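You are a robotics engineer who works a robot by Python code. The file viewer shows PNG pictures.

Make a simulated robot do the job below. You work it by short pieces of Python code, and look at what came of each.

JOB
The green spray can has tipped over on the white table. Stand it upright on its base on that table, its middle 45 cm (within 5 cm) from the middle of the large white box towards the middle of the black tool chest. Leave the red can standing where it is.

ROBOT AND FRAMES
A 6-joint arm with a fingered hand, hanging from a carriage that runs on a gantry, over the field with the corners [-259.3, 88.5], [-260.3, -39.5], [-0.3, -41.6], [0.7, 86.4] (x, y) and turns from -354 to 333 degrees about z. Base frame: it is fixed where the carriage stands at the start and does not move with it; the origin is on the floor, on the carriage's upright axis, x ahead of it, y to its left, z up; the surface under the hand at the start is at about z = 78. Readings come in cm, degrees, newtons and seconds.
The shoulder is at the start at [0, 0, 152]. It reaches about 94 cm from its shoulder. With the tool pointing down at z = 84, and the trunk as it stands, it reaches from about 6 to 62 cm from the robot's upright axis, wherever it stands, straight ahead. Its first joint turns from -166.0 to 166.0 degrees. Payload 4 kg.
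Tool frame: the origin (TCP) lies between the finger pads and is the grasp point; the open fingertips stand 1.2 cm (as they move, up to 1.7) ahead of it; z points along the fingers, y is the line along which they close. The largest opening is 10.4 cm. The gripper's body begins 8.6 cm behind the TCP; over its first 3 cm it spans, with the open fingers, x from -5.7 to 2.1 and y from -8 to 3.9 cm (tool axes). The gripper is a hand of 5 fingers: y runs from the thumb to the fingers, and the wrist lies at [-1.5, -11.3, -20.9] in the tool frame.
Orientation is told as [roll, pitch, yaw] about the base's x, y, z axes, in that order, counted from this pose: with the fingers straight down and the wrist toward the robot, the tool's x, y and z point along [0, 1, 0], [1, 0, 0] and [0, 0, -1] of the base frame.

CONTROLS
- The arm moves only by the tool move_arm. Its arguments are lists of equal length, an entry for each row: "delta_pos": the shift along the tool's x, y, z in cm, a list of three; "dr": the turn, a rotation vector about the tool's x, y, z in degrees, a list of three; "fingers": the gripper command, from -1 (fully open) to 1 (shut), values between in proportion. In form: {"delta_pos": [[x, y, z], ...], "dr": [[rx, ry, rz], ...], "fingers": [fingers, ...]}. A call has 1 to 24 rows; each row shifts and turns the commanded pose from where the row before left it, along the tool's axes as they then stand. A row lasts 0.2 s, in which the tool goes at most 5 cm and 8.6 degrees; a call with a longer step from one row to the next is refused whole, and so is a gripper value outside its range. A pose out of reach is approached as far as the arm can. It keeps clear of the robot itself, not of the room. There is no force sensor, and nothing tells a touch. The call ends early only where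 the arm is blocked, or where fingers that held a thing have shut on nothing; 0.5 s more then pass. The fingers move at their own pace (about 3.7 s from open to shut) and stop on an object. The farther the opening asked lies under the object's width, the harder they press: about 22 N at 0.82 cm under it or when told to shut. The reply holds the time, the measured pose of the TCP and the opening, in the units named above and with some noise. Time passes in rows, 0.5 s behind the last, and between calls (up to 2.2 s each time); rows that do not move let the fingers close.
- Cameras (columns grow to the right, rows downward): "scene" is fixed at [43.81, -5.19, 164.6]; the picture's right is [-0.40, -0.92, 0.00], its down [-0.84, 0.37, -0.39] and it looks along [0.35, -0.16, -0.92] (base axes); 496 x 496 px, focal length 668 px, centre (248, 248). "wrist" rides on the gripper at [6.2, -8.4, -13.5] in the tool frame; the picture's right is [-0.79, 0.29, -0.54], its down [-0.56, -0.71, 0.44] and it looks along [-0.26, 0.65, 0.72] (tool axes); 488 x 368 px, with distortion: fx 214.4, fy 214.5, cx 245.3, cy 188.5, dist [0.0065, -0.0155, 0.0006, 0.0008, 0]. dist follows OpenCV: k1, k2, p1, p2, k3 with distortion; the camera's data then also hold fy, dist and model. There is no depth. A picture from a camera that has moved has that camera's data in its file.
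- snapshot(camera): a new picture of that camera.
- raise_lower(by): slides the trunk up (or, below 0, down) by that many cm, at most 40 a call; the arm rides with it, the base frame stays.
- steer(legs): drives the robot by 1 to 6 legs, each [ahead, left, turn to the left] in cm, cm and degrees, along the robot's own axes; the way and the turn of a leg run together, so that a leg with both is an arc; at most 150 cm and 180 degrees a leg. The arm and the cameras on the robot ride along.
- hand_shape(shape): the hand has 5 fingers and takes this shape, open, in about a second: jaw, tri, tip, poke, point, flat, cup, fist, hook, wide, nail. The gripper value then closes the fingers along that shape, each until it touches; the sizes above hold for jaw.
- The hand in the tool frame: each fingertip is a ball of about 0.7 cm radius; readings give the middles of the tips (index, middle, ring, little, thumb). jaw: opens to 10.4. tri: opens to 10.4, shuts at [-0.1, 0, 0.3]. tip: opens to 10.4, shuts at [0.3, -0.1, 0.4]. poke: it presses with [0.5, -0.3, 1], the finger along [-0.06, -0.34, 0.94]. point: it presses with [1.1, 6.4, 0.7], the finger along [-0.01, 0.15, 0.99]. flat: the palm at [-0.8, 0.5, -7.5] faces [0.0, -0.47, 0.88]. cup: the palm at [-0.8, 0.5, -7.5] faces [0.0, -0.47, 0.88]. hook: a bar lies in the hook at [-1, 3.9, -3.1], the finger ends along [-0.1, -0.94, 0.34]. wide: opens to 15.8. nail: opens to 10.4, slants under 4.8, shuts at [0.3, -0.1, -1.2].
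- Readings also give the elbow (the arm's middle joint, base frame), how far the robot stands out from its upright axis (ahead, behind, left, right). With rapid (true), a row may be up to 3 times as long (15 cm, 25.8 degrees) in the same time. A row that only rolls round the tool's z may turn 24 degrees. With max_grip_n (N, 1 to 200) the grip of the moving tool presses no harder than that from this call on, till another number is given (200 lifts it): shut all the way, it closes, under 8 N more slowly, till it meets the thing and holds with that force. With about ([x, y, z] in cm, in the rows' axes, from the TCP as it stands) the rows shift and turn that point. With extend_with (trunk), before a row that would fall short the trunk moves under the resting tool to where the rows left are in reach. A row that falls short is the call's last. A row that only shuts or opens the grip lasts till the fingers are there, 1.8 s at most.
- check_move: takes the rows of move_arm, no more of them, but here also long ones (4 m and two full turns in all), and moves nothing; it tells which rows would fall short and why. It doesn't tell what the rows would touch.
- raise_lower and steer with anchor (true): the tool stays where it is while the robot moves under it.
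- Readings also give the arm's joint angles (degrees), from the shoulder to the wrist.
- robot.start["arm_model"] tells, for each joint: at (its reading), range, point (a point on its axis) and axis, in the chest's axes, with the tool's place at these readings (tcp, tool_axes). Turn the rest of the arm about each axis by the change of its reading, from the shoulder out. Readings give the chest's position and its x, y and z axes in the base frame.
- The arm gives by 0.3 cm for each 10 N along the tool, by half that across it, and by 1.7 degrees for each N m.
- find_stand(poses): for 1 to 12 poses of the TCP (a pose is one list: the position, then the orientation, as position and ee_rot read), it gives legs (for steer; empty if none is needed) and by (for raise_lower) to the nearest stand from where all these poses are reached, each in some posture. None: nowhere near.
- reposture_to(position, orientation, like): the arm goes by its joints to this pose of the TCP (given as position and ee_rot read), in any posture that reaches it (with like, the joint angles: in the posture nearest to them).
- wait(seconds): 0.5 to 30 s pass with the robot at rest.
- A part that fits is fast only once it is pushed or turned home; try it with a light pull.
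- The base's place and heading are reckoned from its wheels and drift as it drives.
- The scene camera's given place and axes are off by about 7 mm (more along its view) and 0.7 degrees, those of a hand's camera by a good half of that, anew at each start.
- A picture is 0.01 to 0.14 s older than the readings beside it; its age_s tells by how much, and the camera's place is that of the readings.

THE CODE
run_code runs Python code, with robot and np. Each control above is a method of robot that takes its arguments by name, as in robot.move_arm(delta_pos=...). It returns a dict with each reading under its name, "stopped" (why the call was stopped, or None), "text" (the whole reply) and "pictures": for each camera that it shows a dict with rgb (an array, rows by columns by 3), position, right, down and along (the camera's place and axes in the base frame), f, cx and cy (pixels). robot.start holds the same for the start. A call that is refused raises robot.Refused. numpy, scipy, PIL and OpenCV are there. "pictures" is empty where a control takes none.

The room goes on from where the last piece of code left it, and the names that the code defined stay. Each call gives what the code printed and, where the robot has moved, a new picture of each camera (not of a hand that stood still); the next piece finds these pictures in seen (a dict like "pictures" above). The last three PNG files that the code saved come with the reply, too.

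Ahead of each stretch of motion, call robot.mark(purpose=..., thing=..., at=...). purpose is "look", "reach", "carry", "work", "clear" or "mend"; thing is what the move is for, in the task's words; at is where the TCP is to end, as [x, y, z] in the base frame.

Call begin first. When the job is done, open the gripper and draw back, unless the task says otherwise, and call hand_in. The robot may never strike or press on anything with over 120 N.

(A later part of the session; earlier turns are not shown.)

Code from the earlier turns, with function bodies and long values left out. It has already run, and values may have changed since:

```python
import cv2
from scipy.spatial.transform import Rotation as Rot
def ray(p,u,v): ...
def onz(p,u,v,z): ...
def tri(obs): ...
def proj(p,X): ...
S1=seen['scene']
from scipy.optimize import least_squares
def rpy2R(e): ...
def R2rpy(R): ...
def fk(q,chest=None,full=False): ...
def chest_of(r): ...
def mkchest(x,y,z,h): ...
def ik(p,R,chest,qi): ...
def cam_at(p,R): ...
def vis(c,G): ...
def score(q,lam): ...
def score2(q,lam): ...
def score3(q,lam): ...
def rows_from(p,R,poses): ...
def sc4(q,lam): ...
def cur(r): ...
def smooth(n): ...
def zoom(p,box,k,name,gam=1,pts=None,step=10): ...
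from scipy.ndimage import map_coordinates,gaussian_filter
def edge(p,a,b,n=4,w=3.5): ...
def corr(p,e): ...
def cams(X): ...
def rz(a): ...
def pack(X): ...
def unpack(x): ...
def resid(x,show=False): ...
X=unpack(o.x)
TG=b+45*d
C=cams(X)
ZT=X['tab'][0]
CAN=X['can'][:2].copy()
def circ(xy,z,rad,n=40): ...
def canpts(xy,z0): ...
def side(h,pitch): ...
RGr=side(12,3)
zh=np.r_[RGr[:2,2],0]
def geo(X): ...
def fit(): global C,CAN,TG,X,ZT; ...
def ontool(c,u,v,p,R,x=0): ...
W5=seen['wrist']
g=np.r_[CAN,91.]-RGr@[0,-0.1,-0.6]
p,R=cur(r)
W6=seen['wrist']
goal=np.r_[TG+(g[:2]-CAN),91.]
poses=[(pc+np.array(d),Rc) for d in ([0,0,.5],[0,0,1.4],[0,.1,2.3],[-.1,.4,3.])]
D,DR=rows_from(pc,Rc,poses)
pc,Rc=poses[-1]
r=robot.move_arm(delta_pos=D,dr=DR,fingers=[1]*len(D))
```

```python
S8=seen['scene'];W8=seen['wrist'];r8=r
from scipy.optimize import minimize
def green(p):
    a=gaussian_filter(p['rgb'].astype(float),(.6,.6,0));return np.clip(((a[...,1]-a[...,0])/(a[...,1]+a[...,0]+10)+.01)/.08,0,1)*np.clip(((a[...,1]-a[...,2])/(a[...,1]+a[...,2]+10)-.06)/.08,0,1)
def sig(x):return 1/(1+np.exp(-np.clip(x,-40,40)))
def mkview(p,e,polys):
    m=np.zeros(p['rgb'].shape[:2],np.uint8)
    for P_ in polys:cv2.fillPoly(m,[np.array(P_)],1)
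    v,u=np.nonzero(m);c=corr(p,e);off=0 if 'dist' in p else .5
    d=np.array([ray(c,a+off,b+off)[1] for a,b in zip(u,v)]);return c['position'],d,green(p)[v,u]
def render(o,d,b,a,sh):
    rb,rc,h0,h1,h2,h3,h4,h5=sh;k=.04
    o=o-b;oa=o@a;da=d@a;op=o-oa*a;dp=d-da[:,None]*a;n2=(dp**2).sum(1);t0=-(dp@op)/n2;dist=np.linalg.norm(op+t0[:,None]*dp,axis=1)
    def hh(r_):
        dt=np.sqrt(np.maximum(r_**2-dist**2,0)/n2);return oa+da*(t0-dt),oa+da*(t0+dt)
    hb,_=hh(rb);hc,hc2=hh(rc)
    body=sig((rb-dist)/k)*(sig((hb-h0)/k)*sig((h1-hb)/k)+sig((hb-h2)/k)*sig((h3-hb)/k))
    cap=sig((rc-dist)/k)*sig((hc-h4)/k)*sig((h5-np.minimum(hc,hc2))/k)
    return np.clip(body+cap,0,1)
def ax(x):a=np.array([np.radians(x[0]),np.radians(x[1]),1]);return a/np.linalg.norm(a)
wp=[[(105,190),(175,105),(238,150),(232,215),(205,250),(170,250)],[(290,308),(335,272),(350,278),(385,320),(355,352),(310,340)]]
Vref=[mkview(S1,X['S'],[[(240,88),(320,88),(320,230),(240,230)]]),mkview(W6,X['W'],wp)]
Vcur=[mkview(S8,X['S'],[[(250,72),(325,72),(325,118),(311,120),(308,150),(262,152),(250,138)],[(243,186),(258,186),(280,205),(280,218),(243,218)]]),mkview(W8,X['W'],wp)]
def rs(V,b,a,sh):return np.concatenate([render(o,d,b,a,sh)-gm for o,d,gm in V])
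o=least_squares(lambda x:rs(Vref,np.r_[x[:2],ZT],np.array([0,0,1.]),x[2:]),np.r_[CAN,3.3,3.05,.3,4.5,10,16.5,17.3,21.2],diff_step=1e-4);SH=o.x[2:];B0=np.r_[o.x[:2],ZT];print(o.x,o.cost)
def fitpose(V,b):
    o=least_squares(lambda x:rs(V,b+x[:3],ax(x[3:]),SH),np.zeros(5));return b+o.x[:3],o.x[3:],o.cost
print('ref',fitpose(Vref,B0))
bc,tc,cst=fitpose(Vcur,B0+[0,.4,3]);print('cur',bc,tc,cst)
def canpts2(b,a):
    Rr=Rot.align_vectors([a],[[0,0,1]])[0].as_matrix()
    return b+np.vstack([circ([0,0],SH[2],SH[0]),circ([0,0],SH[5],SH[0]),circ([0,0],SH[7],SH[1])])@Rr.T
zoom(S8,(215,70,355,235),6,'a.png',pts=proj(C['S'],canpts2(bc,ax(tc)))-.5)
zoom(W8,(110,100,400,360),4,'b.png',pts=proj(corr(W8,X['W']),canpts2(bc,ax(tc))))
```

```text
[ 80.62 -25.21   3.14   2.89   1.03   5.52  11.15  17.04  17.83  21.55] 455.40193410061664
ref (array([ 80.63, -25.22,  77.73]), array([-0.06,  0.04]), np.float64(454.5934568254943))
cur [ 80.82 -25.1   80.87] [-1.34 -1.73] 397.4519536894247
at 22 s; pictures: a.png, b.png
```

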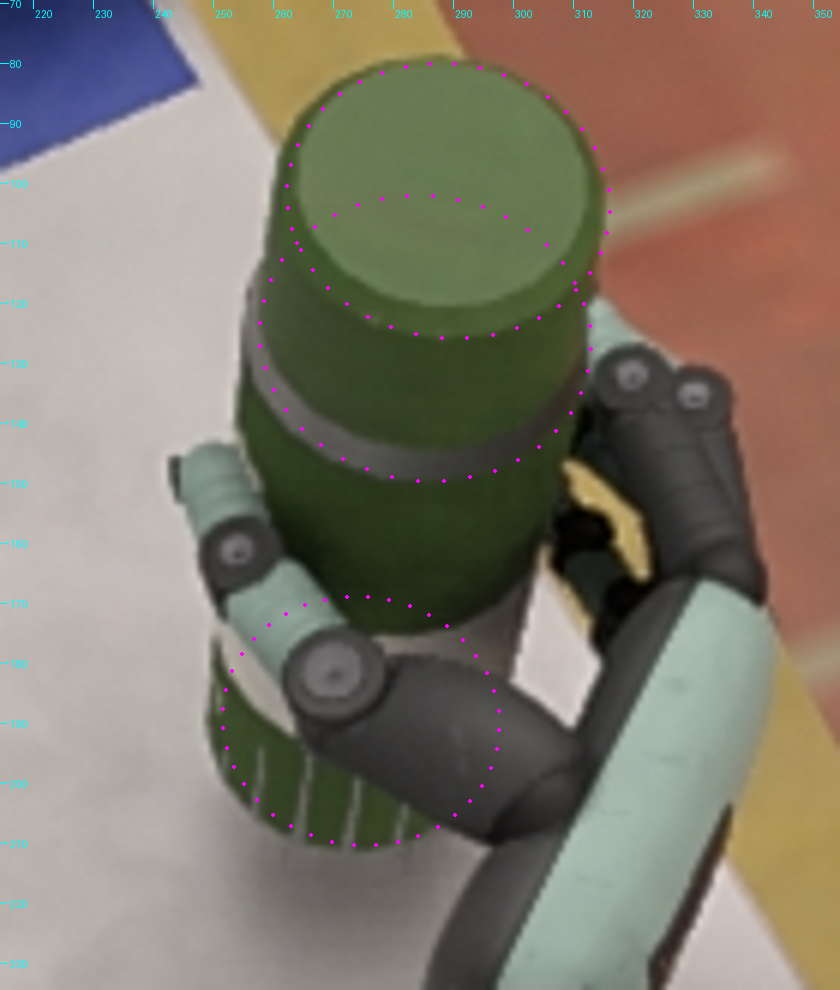

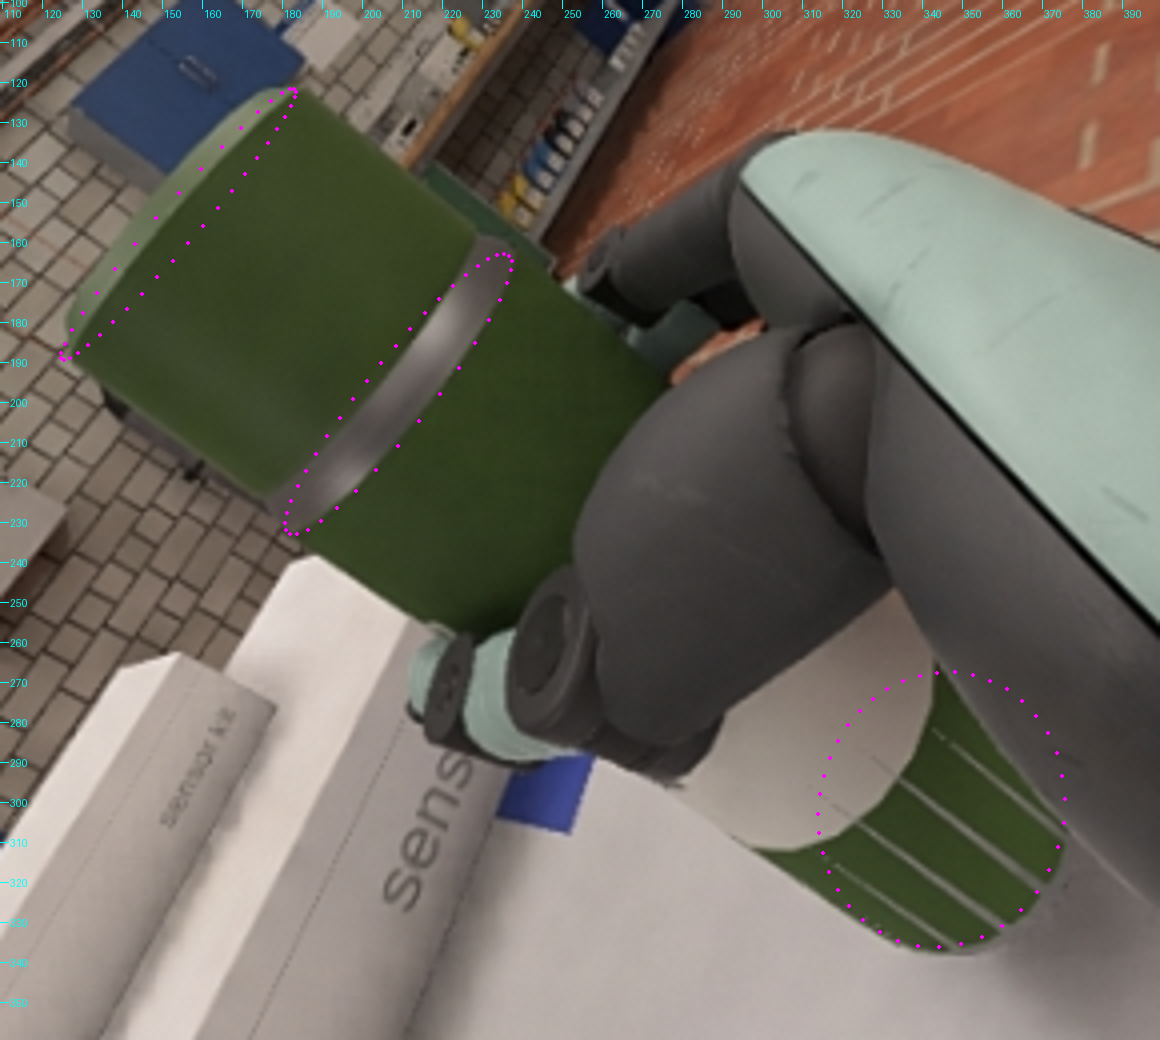

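```python
pm,Rm=cur(r8)
bt=Rm.T@(bc-pm);at=Rm.T@ax(tc)
fix=Rot.align_vectors([[0,0,1]],[ax(tc)])[0]
Rg=fix.as_matrix()@Rc
pg=np.r_[TG,ZT-0.12]-fix.as_matrix()@Rm@bt+[0,0,(pc-pm)[2]*.5]
print(pg,R2rpy(Rg))
n=15;t=np.arange(1,n+1)/n
u=np.clip(t/0.75,0,1);sxy=3*u**2-2*u**3
w=np.clip((t-0.45)/0.55,0,1);sz=3*w**2-2*w**3
poses=[(np.r_[pc[:2]+(pg-pc)[:2]*a,pc[2]+(pg-pc)[2]*b],Rot.from_rotvec(fix.as_rotvec()*a).as_matrix()@Rc) for a,b in zip(sxy,sz)]
D,DR=rows_from(pc,Rc,poses)
ck=robot.check_move(delta_pos=D,dr=DR,fingers=[1]*len(D));print(ck['text'])
assert 'every row is in reach' in ck['text']
robot.mark(purpose="carry",thing="the green spray can",at=pg.round(1).tolist())
r=robot.move_arm(delta_pos=D,dr=DR,fingers=[1]*len(D));pc,Rc=poses[-1];print(r['text'])
```

```text
[78.02 -2.78 90.73] [ 85.33  -1.41 -77.98]
every row is in reach
fingertips at the last pose, as now bent (base frame): [[79.5, -6.7, 91.6], [79.0, -6.3, 89.7], [78.5, -6.6, 87.8], [77.2, -6.9, 85.7], [77.5, 0.6, 90.6]]
time: 26.0
position: [78.28, -2.6, 91.19]
ee_rot: [85.7, -1.8, -77.6]
finger_gap: 6.17
shape: jaw
fingertips: [[0.94, 4.3, 0.6], [-1.08, 3.7, 0.33], [-2.89, 3.9, 0.1], [-5.11, 3.67, -1.21], [0.04, -3.3, 0.23]]
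joint angles: [36.0, 33.7, 0.0, 57.6, 33.3, -3.3, 85.2]
elbow: [23.44, 3.48, 93.86]
joints allow a turn about the tool's z of: [80.0, -70.0]
trunk travel left (down, up): [-18.0, 41.8]
robot x, y, heading: [-0.01, 0.06, 44.3]
stands out: [57.1, 9.9, 9.9, 61.7]
chest position: [-0.03, 0.03, 123.06]
chest axes: [[0.7129, 0.7012, 0.0005], [-0.7012, 0.7129, -0.0004], [-0.0006, -0.0001, 1.0]]
at 26 s; pictures: scene, wrist
```

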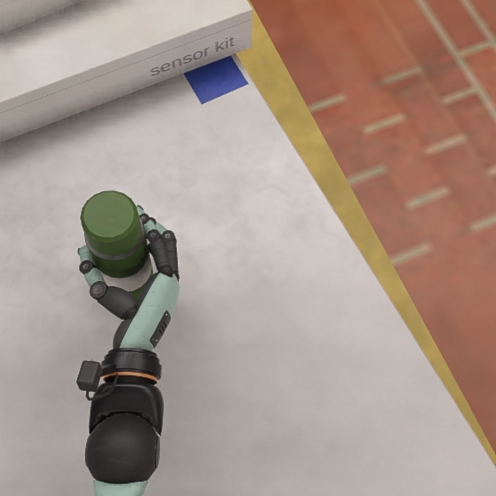

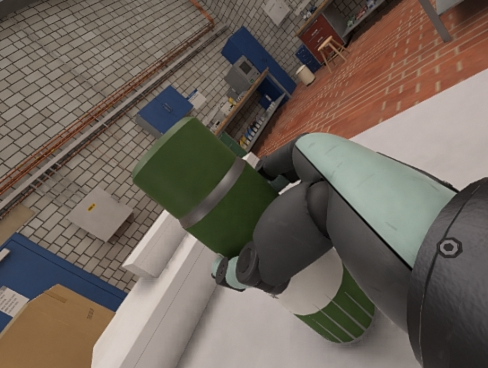

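```python
S9=seen['scene'];W9=seen['wrist'];r9=r
wp2=[[(110,185),(182,100),(242,147),(236,215),(205,250),(170,250)],[(290,310),(335,272),(350,278),(385,320),(355,355),(310,345)]]
V9=[mkview(S9,X['S'],[[(72,183),(140,183),(135,210),(143,235),(146,262),(135,280),(108,280),(92,245),(72,240)]]),mkview(W9,X['W'],wp2)]
b9,t9,cst=fitpose(V9,np.r_[TG,ZT]);print(b9,t9,cst)
print('wrist only',fitpose(V9[1:],np.r_[TG,ZT]),'ref',fitpose(Vref[1:],B0))
zoom(S9,(60,175,200,335),6,'a.png',pts=proj(C['S'],canpts2(b9,ax(t9)))-.5)
zoom(W9,(110,100,400,360),4,'b.png',pts=proj(corr(W9,X['W']),canpts2(b9,ax(t9))))
zoom(W6,(110,100,400,360),4,'c.png')
```

```text
[77.61 -2.61 78.11] [-2.72 -2.78] 298.4125779416806
wrist only (array([77.6 , -2.61, 78.07]), array([-2.31, -2.97]), np.float64(263.06192840963365)) ref (array([ 80.56, -25.24,  77.74]), array([-0.08,  0.01]), np.float64(331.8057822860779))
at 26 s; pictures: a.png, b.png, c.png
```

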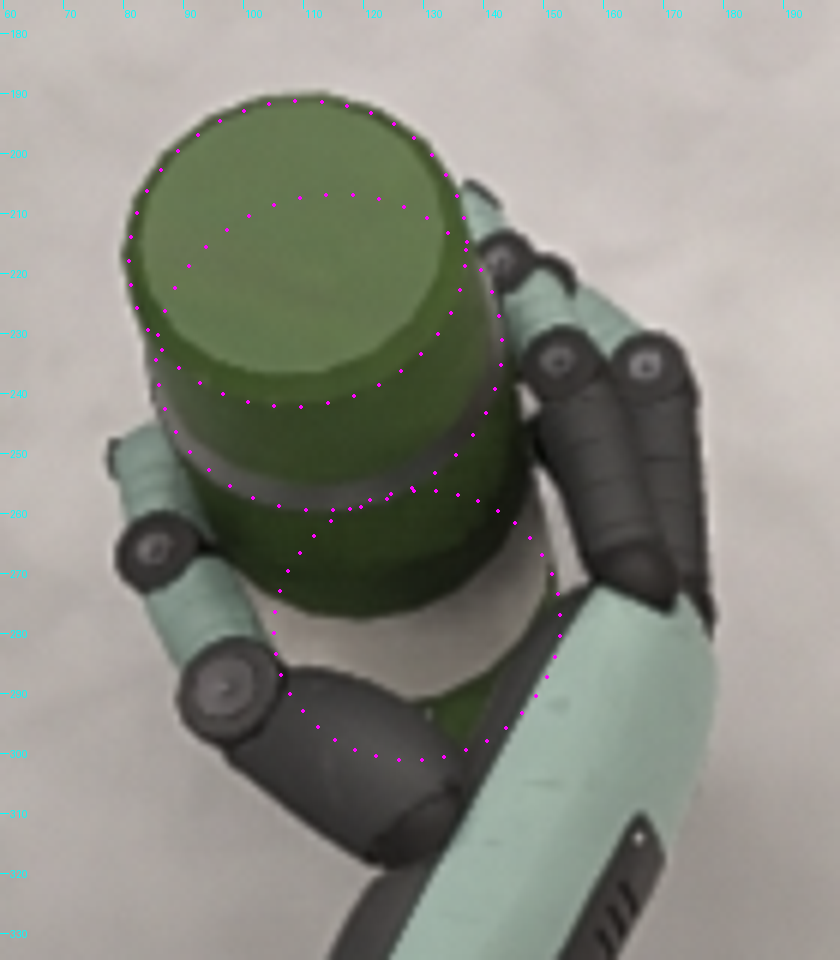

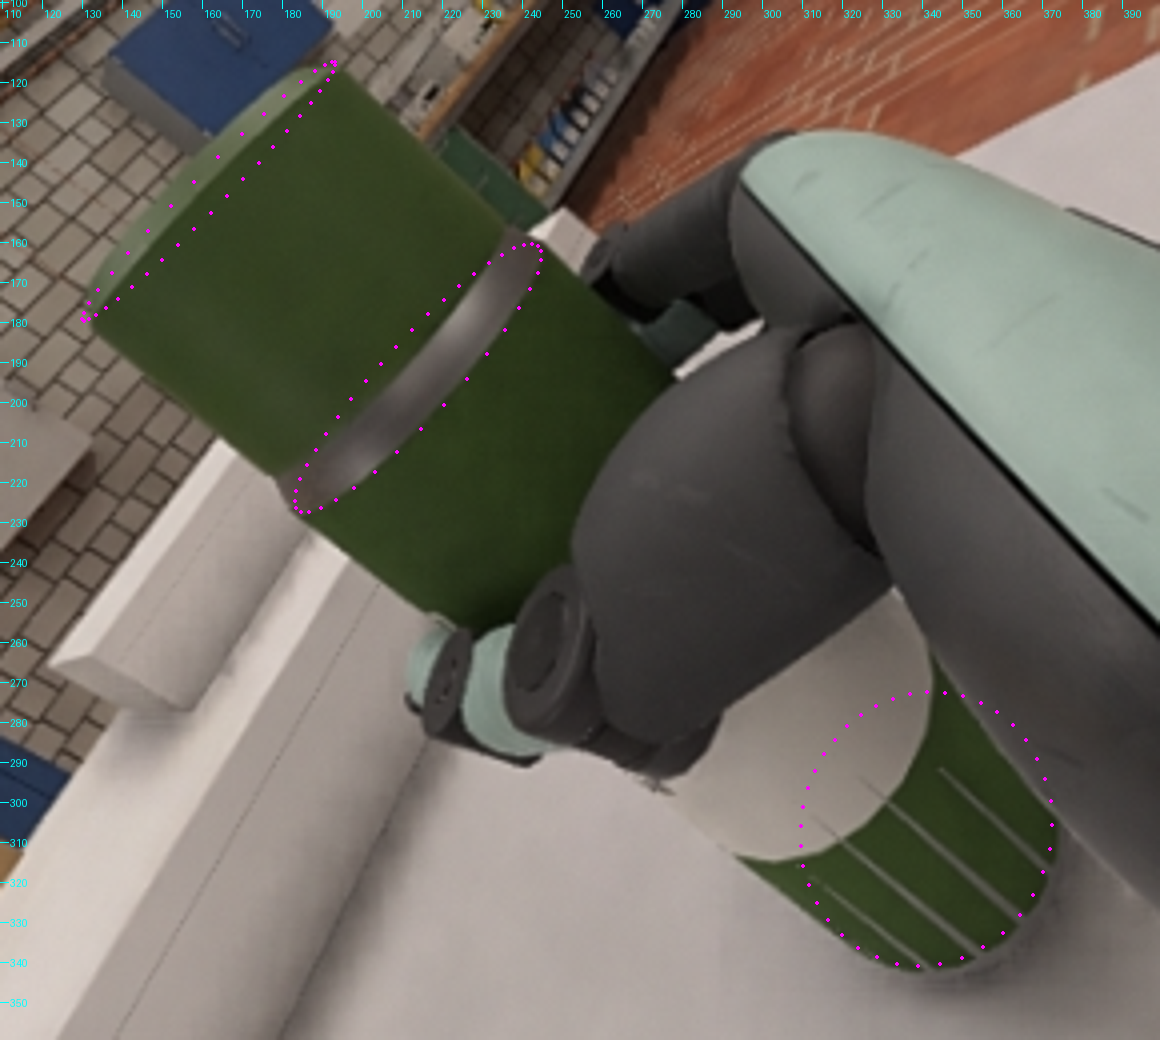

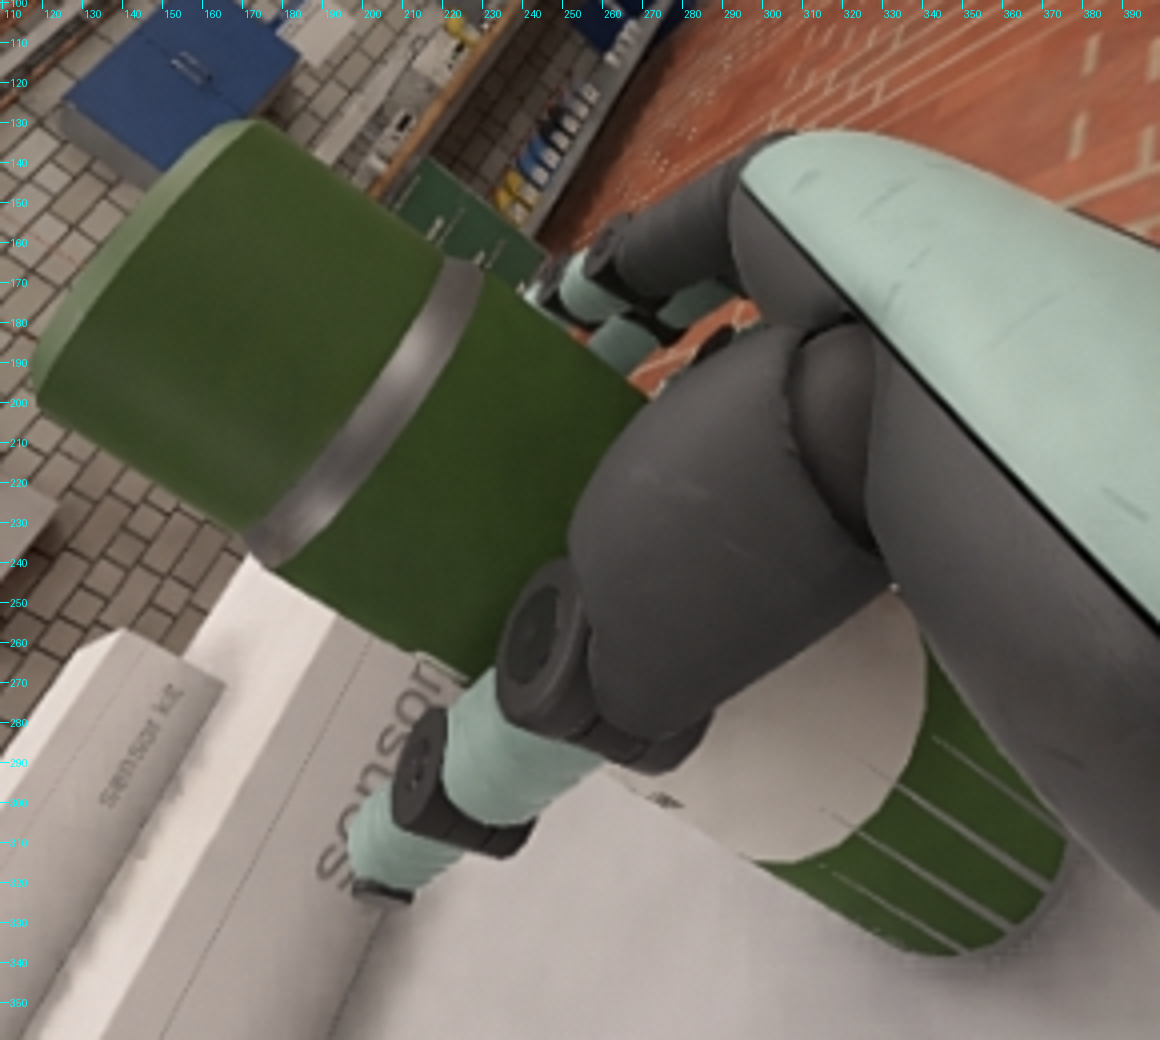

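```python
fix=Rot.align_vectors([[0,0,1]],[ax(t9)])[0]
pm,Rm=cur(r9)
poses=[]
for a in (0.25,0.65,1.0):
    F=Rot.from_rotvec(fix.as_rotvec()*a).as_matrix()
    poses.append((pc+(b9+F@(pm-b9)-pm)+np.array([0,0,-0.4*a]),F@Rc))
D,DR=rows_from(pc,Rc,poses);pc,Rc=poses[-1];print(pc,R2rpy(Rc))
robot.mark(purpose="carry",thing="the green spray can",at=pc.round(1).tolist())
r=robot.move_arm(delta_pos=D,dr=DR,fingers=[1]*len(D));print(r['text'])
W10=robot.snapshot(camera='wrist')['pictures']['wrist']
b10,t10,cst=fitpose([mkview(W10,X['W'],wp2)],b9);print(b10,t10,cst)
if b10[2]-ZT<0.3 and np.linalg.norm(t10)<4 and r['stopped'] is None:
    robot.mark(purpose="clear",thing="the green spray can",at=pc.round(1).tolist())
    r=robot.move_arm(delta_pos=[[0,0,0]],dr=[[0,0,0]],fingers=[-1]);print(r['text'])
```

```text
[78.63 -2.15 90.27] [ 82.09  -3.56 -77.84]
time: 27.1
position: [78.69, -1.95, 90.82]
ee_rot: [83.1, -4.3, -77.6]
finger_gap: 6.1
shape: jaw
fingertips: [[0.94, 4.3, 0.6], [-1.08, 3.7, 0.33], [-2.89, 3.83, 0.03], [-5.11, 3.67, -1.21], [0.09, -3.07, 0.35]]
joint angles: [35.2, 35.1, 0.0, 55.4, 34.3, -3.3, 82.1]
elbow: [24.66, 4.16, 94.57]
joints allow a turn about the tool's z of: [80.0, -70.0]
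trunk travel left (down, up): [-18.0, 41.8]
robot x, y, heading: [-0.01, 0.06, 44.3]
stands out: [58.0, 9.9, 9.8, 61.5]
chest position: [-0.03, 0.03, 123.05]
chest axes: [[0.713, 0.7012, 0.0005], [-0.7012, 0.713, -0.0004], [-0.0006, -0.0001, 1.0]]
[77.57 -2.69 77.65] [-0.18  0.08] 246.8489829981972
time: 29.4
position: [78.51, -1.99, 90.19]
ee_rot: [82.6, -3.9, -77.6]
finger_gap: 9.74
shape: jaw
fingertips: [[1.07, 5.82, 0.27], [-1.01, 5.97, 0.36], [-3.13, 5.91, 0.09], [-5.4, 5.14, -1.54], [0.03, -6.07, 0.16]]
joint angles: [35.2, 34.9, 0.0, 55.0, 34.4, -3.6, 82.4]
elbow: [24.37, 4.13, 94.56]
joints allow a turn about the tool's z of: [80.0, -70.0]
trunk travel left (down, up): [-18.0, 41.8]
robot x, y, heading: [-0.01, 0.06, 44.3]
stands out: [59.0, 10.0, 9.9, 62.6]
chest position: [-0.01, 0.01, 122.99]
chest axes: [[0.7129, 0.7012, -0.0001], [-0.7012, 0.7129, 0.0001], [0.0001, 0.0, 1.0]]
at 29 s; pictures: scene, wrist
```

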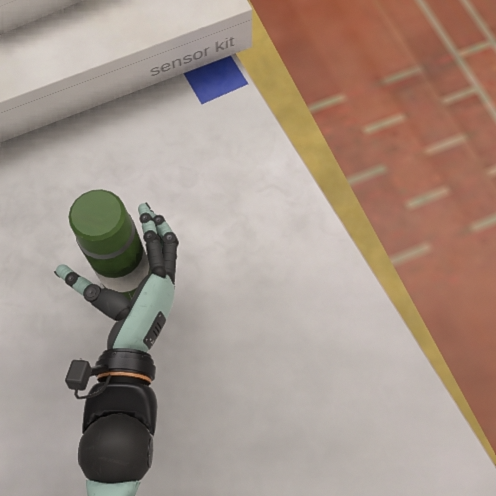

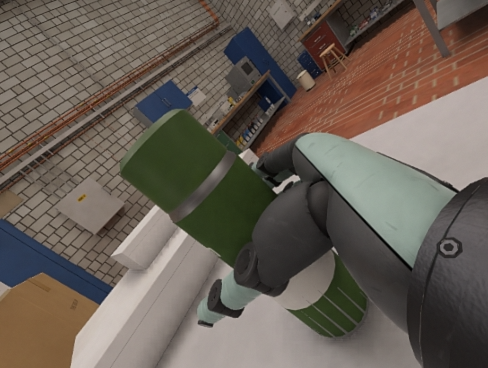

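```python
chn=chest_of(r);q=np.array(r['joint angles'])
yh=np.array([zh[1],-zh[0],0])
path=[(0.8,0.3),(2.4,1.2),(4.6,2.8),(7,5.2),(9.2,8.2),(11,11.5),(12.3,14.6),(13.1,17),(13.5,18)]
poses=[(pc-b*zh+[0,0,u]+0.3*yh*min(1,b/2.4),Rc) for b,u in path]
ez=[]
for p,R in poses:
    q,e=ik(p,R,chn,q);ez.append(fk(q,chn,True)[2][3,2]);assert e<.05
print(np.round(ez,1),q)
D,DR=rows_from(pc,Rc,poses)
ck=robot.check_move(delta_pos=D,dr=DR,fingers=[-1]*len(D));print(ck['text'])
assert 'every row is in reach' in ck['text'] and min(ez)>87.5
robot.mark(purpose="clear",thing="the green spray can",at=poses[-1][0].round(1).tolist())
r=robot.move_arm(delta_pos=D,dr=DR,fingers=[-1]*len(D));pc,Rc=poses[-1];print(r['text'])
```

```text
[93.7 92.4 91.1 90.  89.4 89.3 89.6 90.  90.2] [ 34.7   24.13   0.   111.62  48.03 -39.38  50.11]
every row is in reach
fingertips at the last pose, as now bent (base frame): [[67.0, -10.6, 109.5], [66.8, -10.9, 107.4], [66.2, -11.1, 105.4], [64.2, -10.9, 103.3], [64.2, 0.8, 107.7]]
time: 33.7
position: [65.42, -5.11, 108.11]
ee_rot: [82.5, -3.9, -77.6]
finger_gap: 9.74
shape: jaw
fingertips: [[1.07, 5.82, 0.27], [-1.01, 5.97, 0.36], [-3.13, 5.91, 0.09], [-5.4, 5.14, -1.54], [0.03, -6.07, 0.16]]
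joint angles: [34.6, 23.4, 0.0, 111.8, 47.3, -38.7, 50.8]
elbow: [18.17, 3.16, 90.09]
joints allow a turn about the tool's z of: [30.0, -170.0]
trunk travel left (down, up): [-18.0, 41.8]
robot x, y, heading: [-0.01, 0.06, 44.3]
stands out: [47.5, 9.9, 9.9, 55.6]
chest position: [0.0, 0.01, 122.99]
chest axes: [[0.7129, 0.7012, -0.0001], [-0.7012, 0.7129, 0.0], [0.0001, 0.0, 1.0]]
at 34 s; pictures: scene, wrist
```

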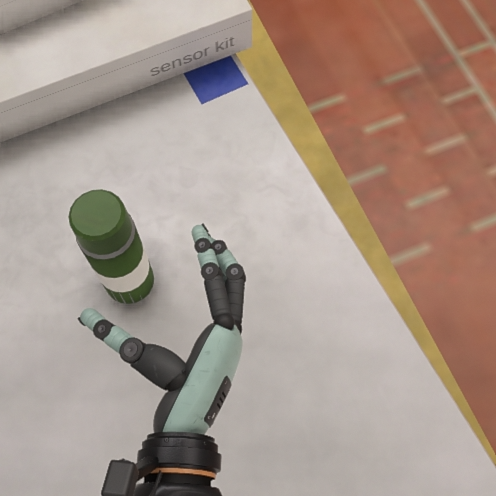

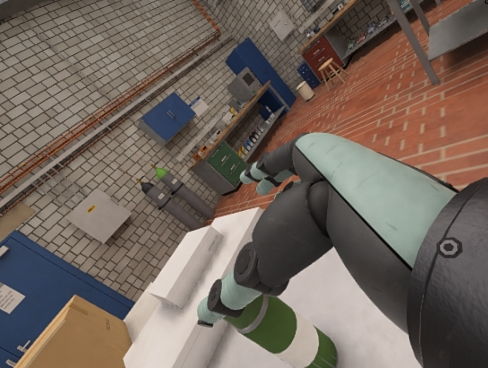

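```python
S11=seen['scene'];W11=seen['wrist']
top=onz(C['S'],97.5,214,ZT+X['can'][2])[:2]
P,L=geo(X);c11=corr(W11,X['W'])
zoom(S11,(55,175,175,320),7,'a.png',pts=proj(C['S'],canpts(top,ZT))-.5)
cs=[P[k] for k in('bFRT','bFLT','bBLT','bBRT','bFRT')]
ol=np.vstack([np.linspace(a,b,14) for a,b in zip(cs[:-1],cs[1:])]+[np.linspace(P['bFRB'],P['bFLB'],14)])
zoom(W11,(100,190,350,368),5,'b.png',pts=proj(c11,np.vstack([ol,canpts(top,ZT)])))
b=X['box'][:2];d=X['chest'][:2]-b;d/=np.linalg.norm(d)
print('can',top,'along',(top-b)@d,'off the line',(top-b)@[-d[1],d[0]],'from goal',np.linalg.norm(top-TG))
```

```text
can [77.69 -2.57] along 44.479834410628285 off the line -0.729587535758758 from goal 0.8960302521125986
at 34 s; pictures: a.png, b.png
```

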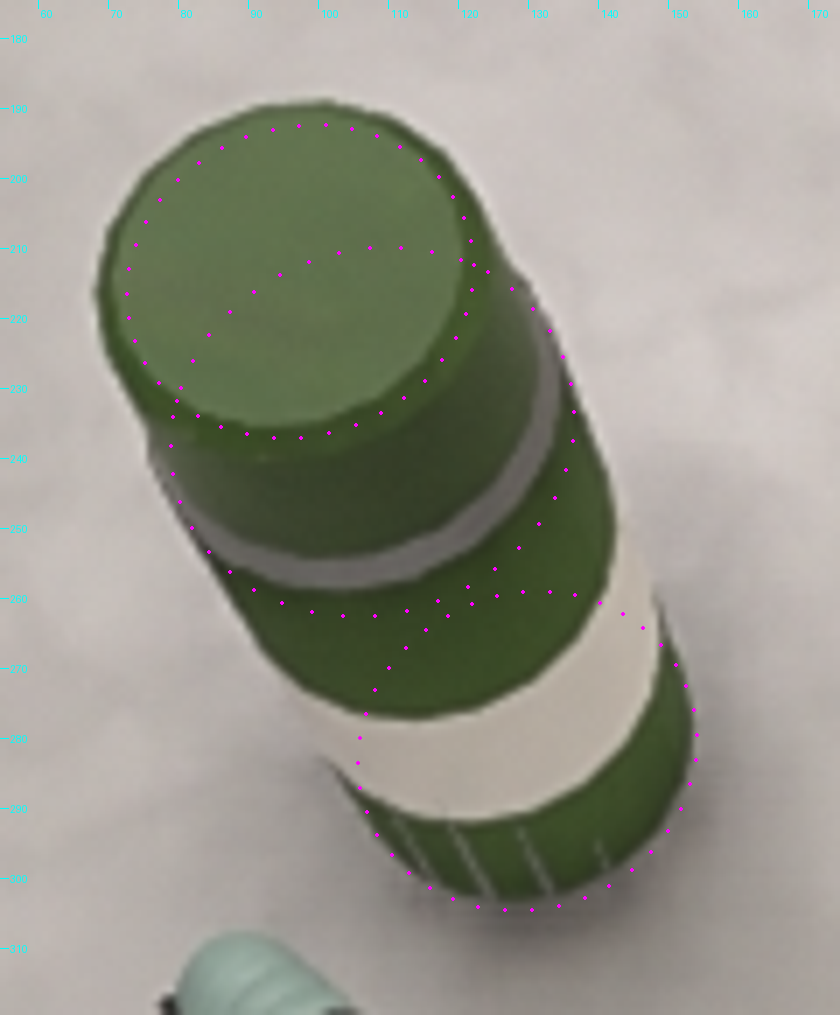

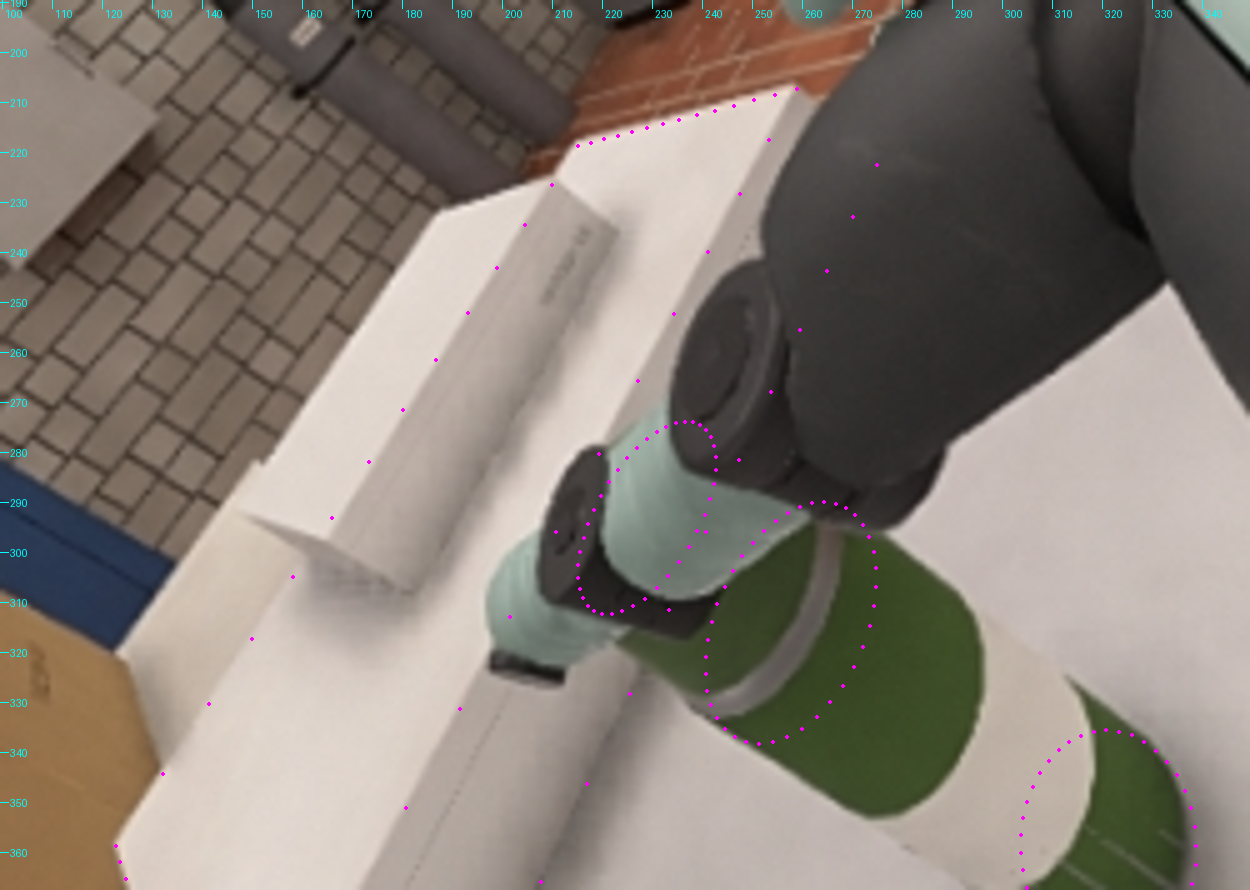

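Request:
hand_in()

```text
Handed in.
```

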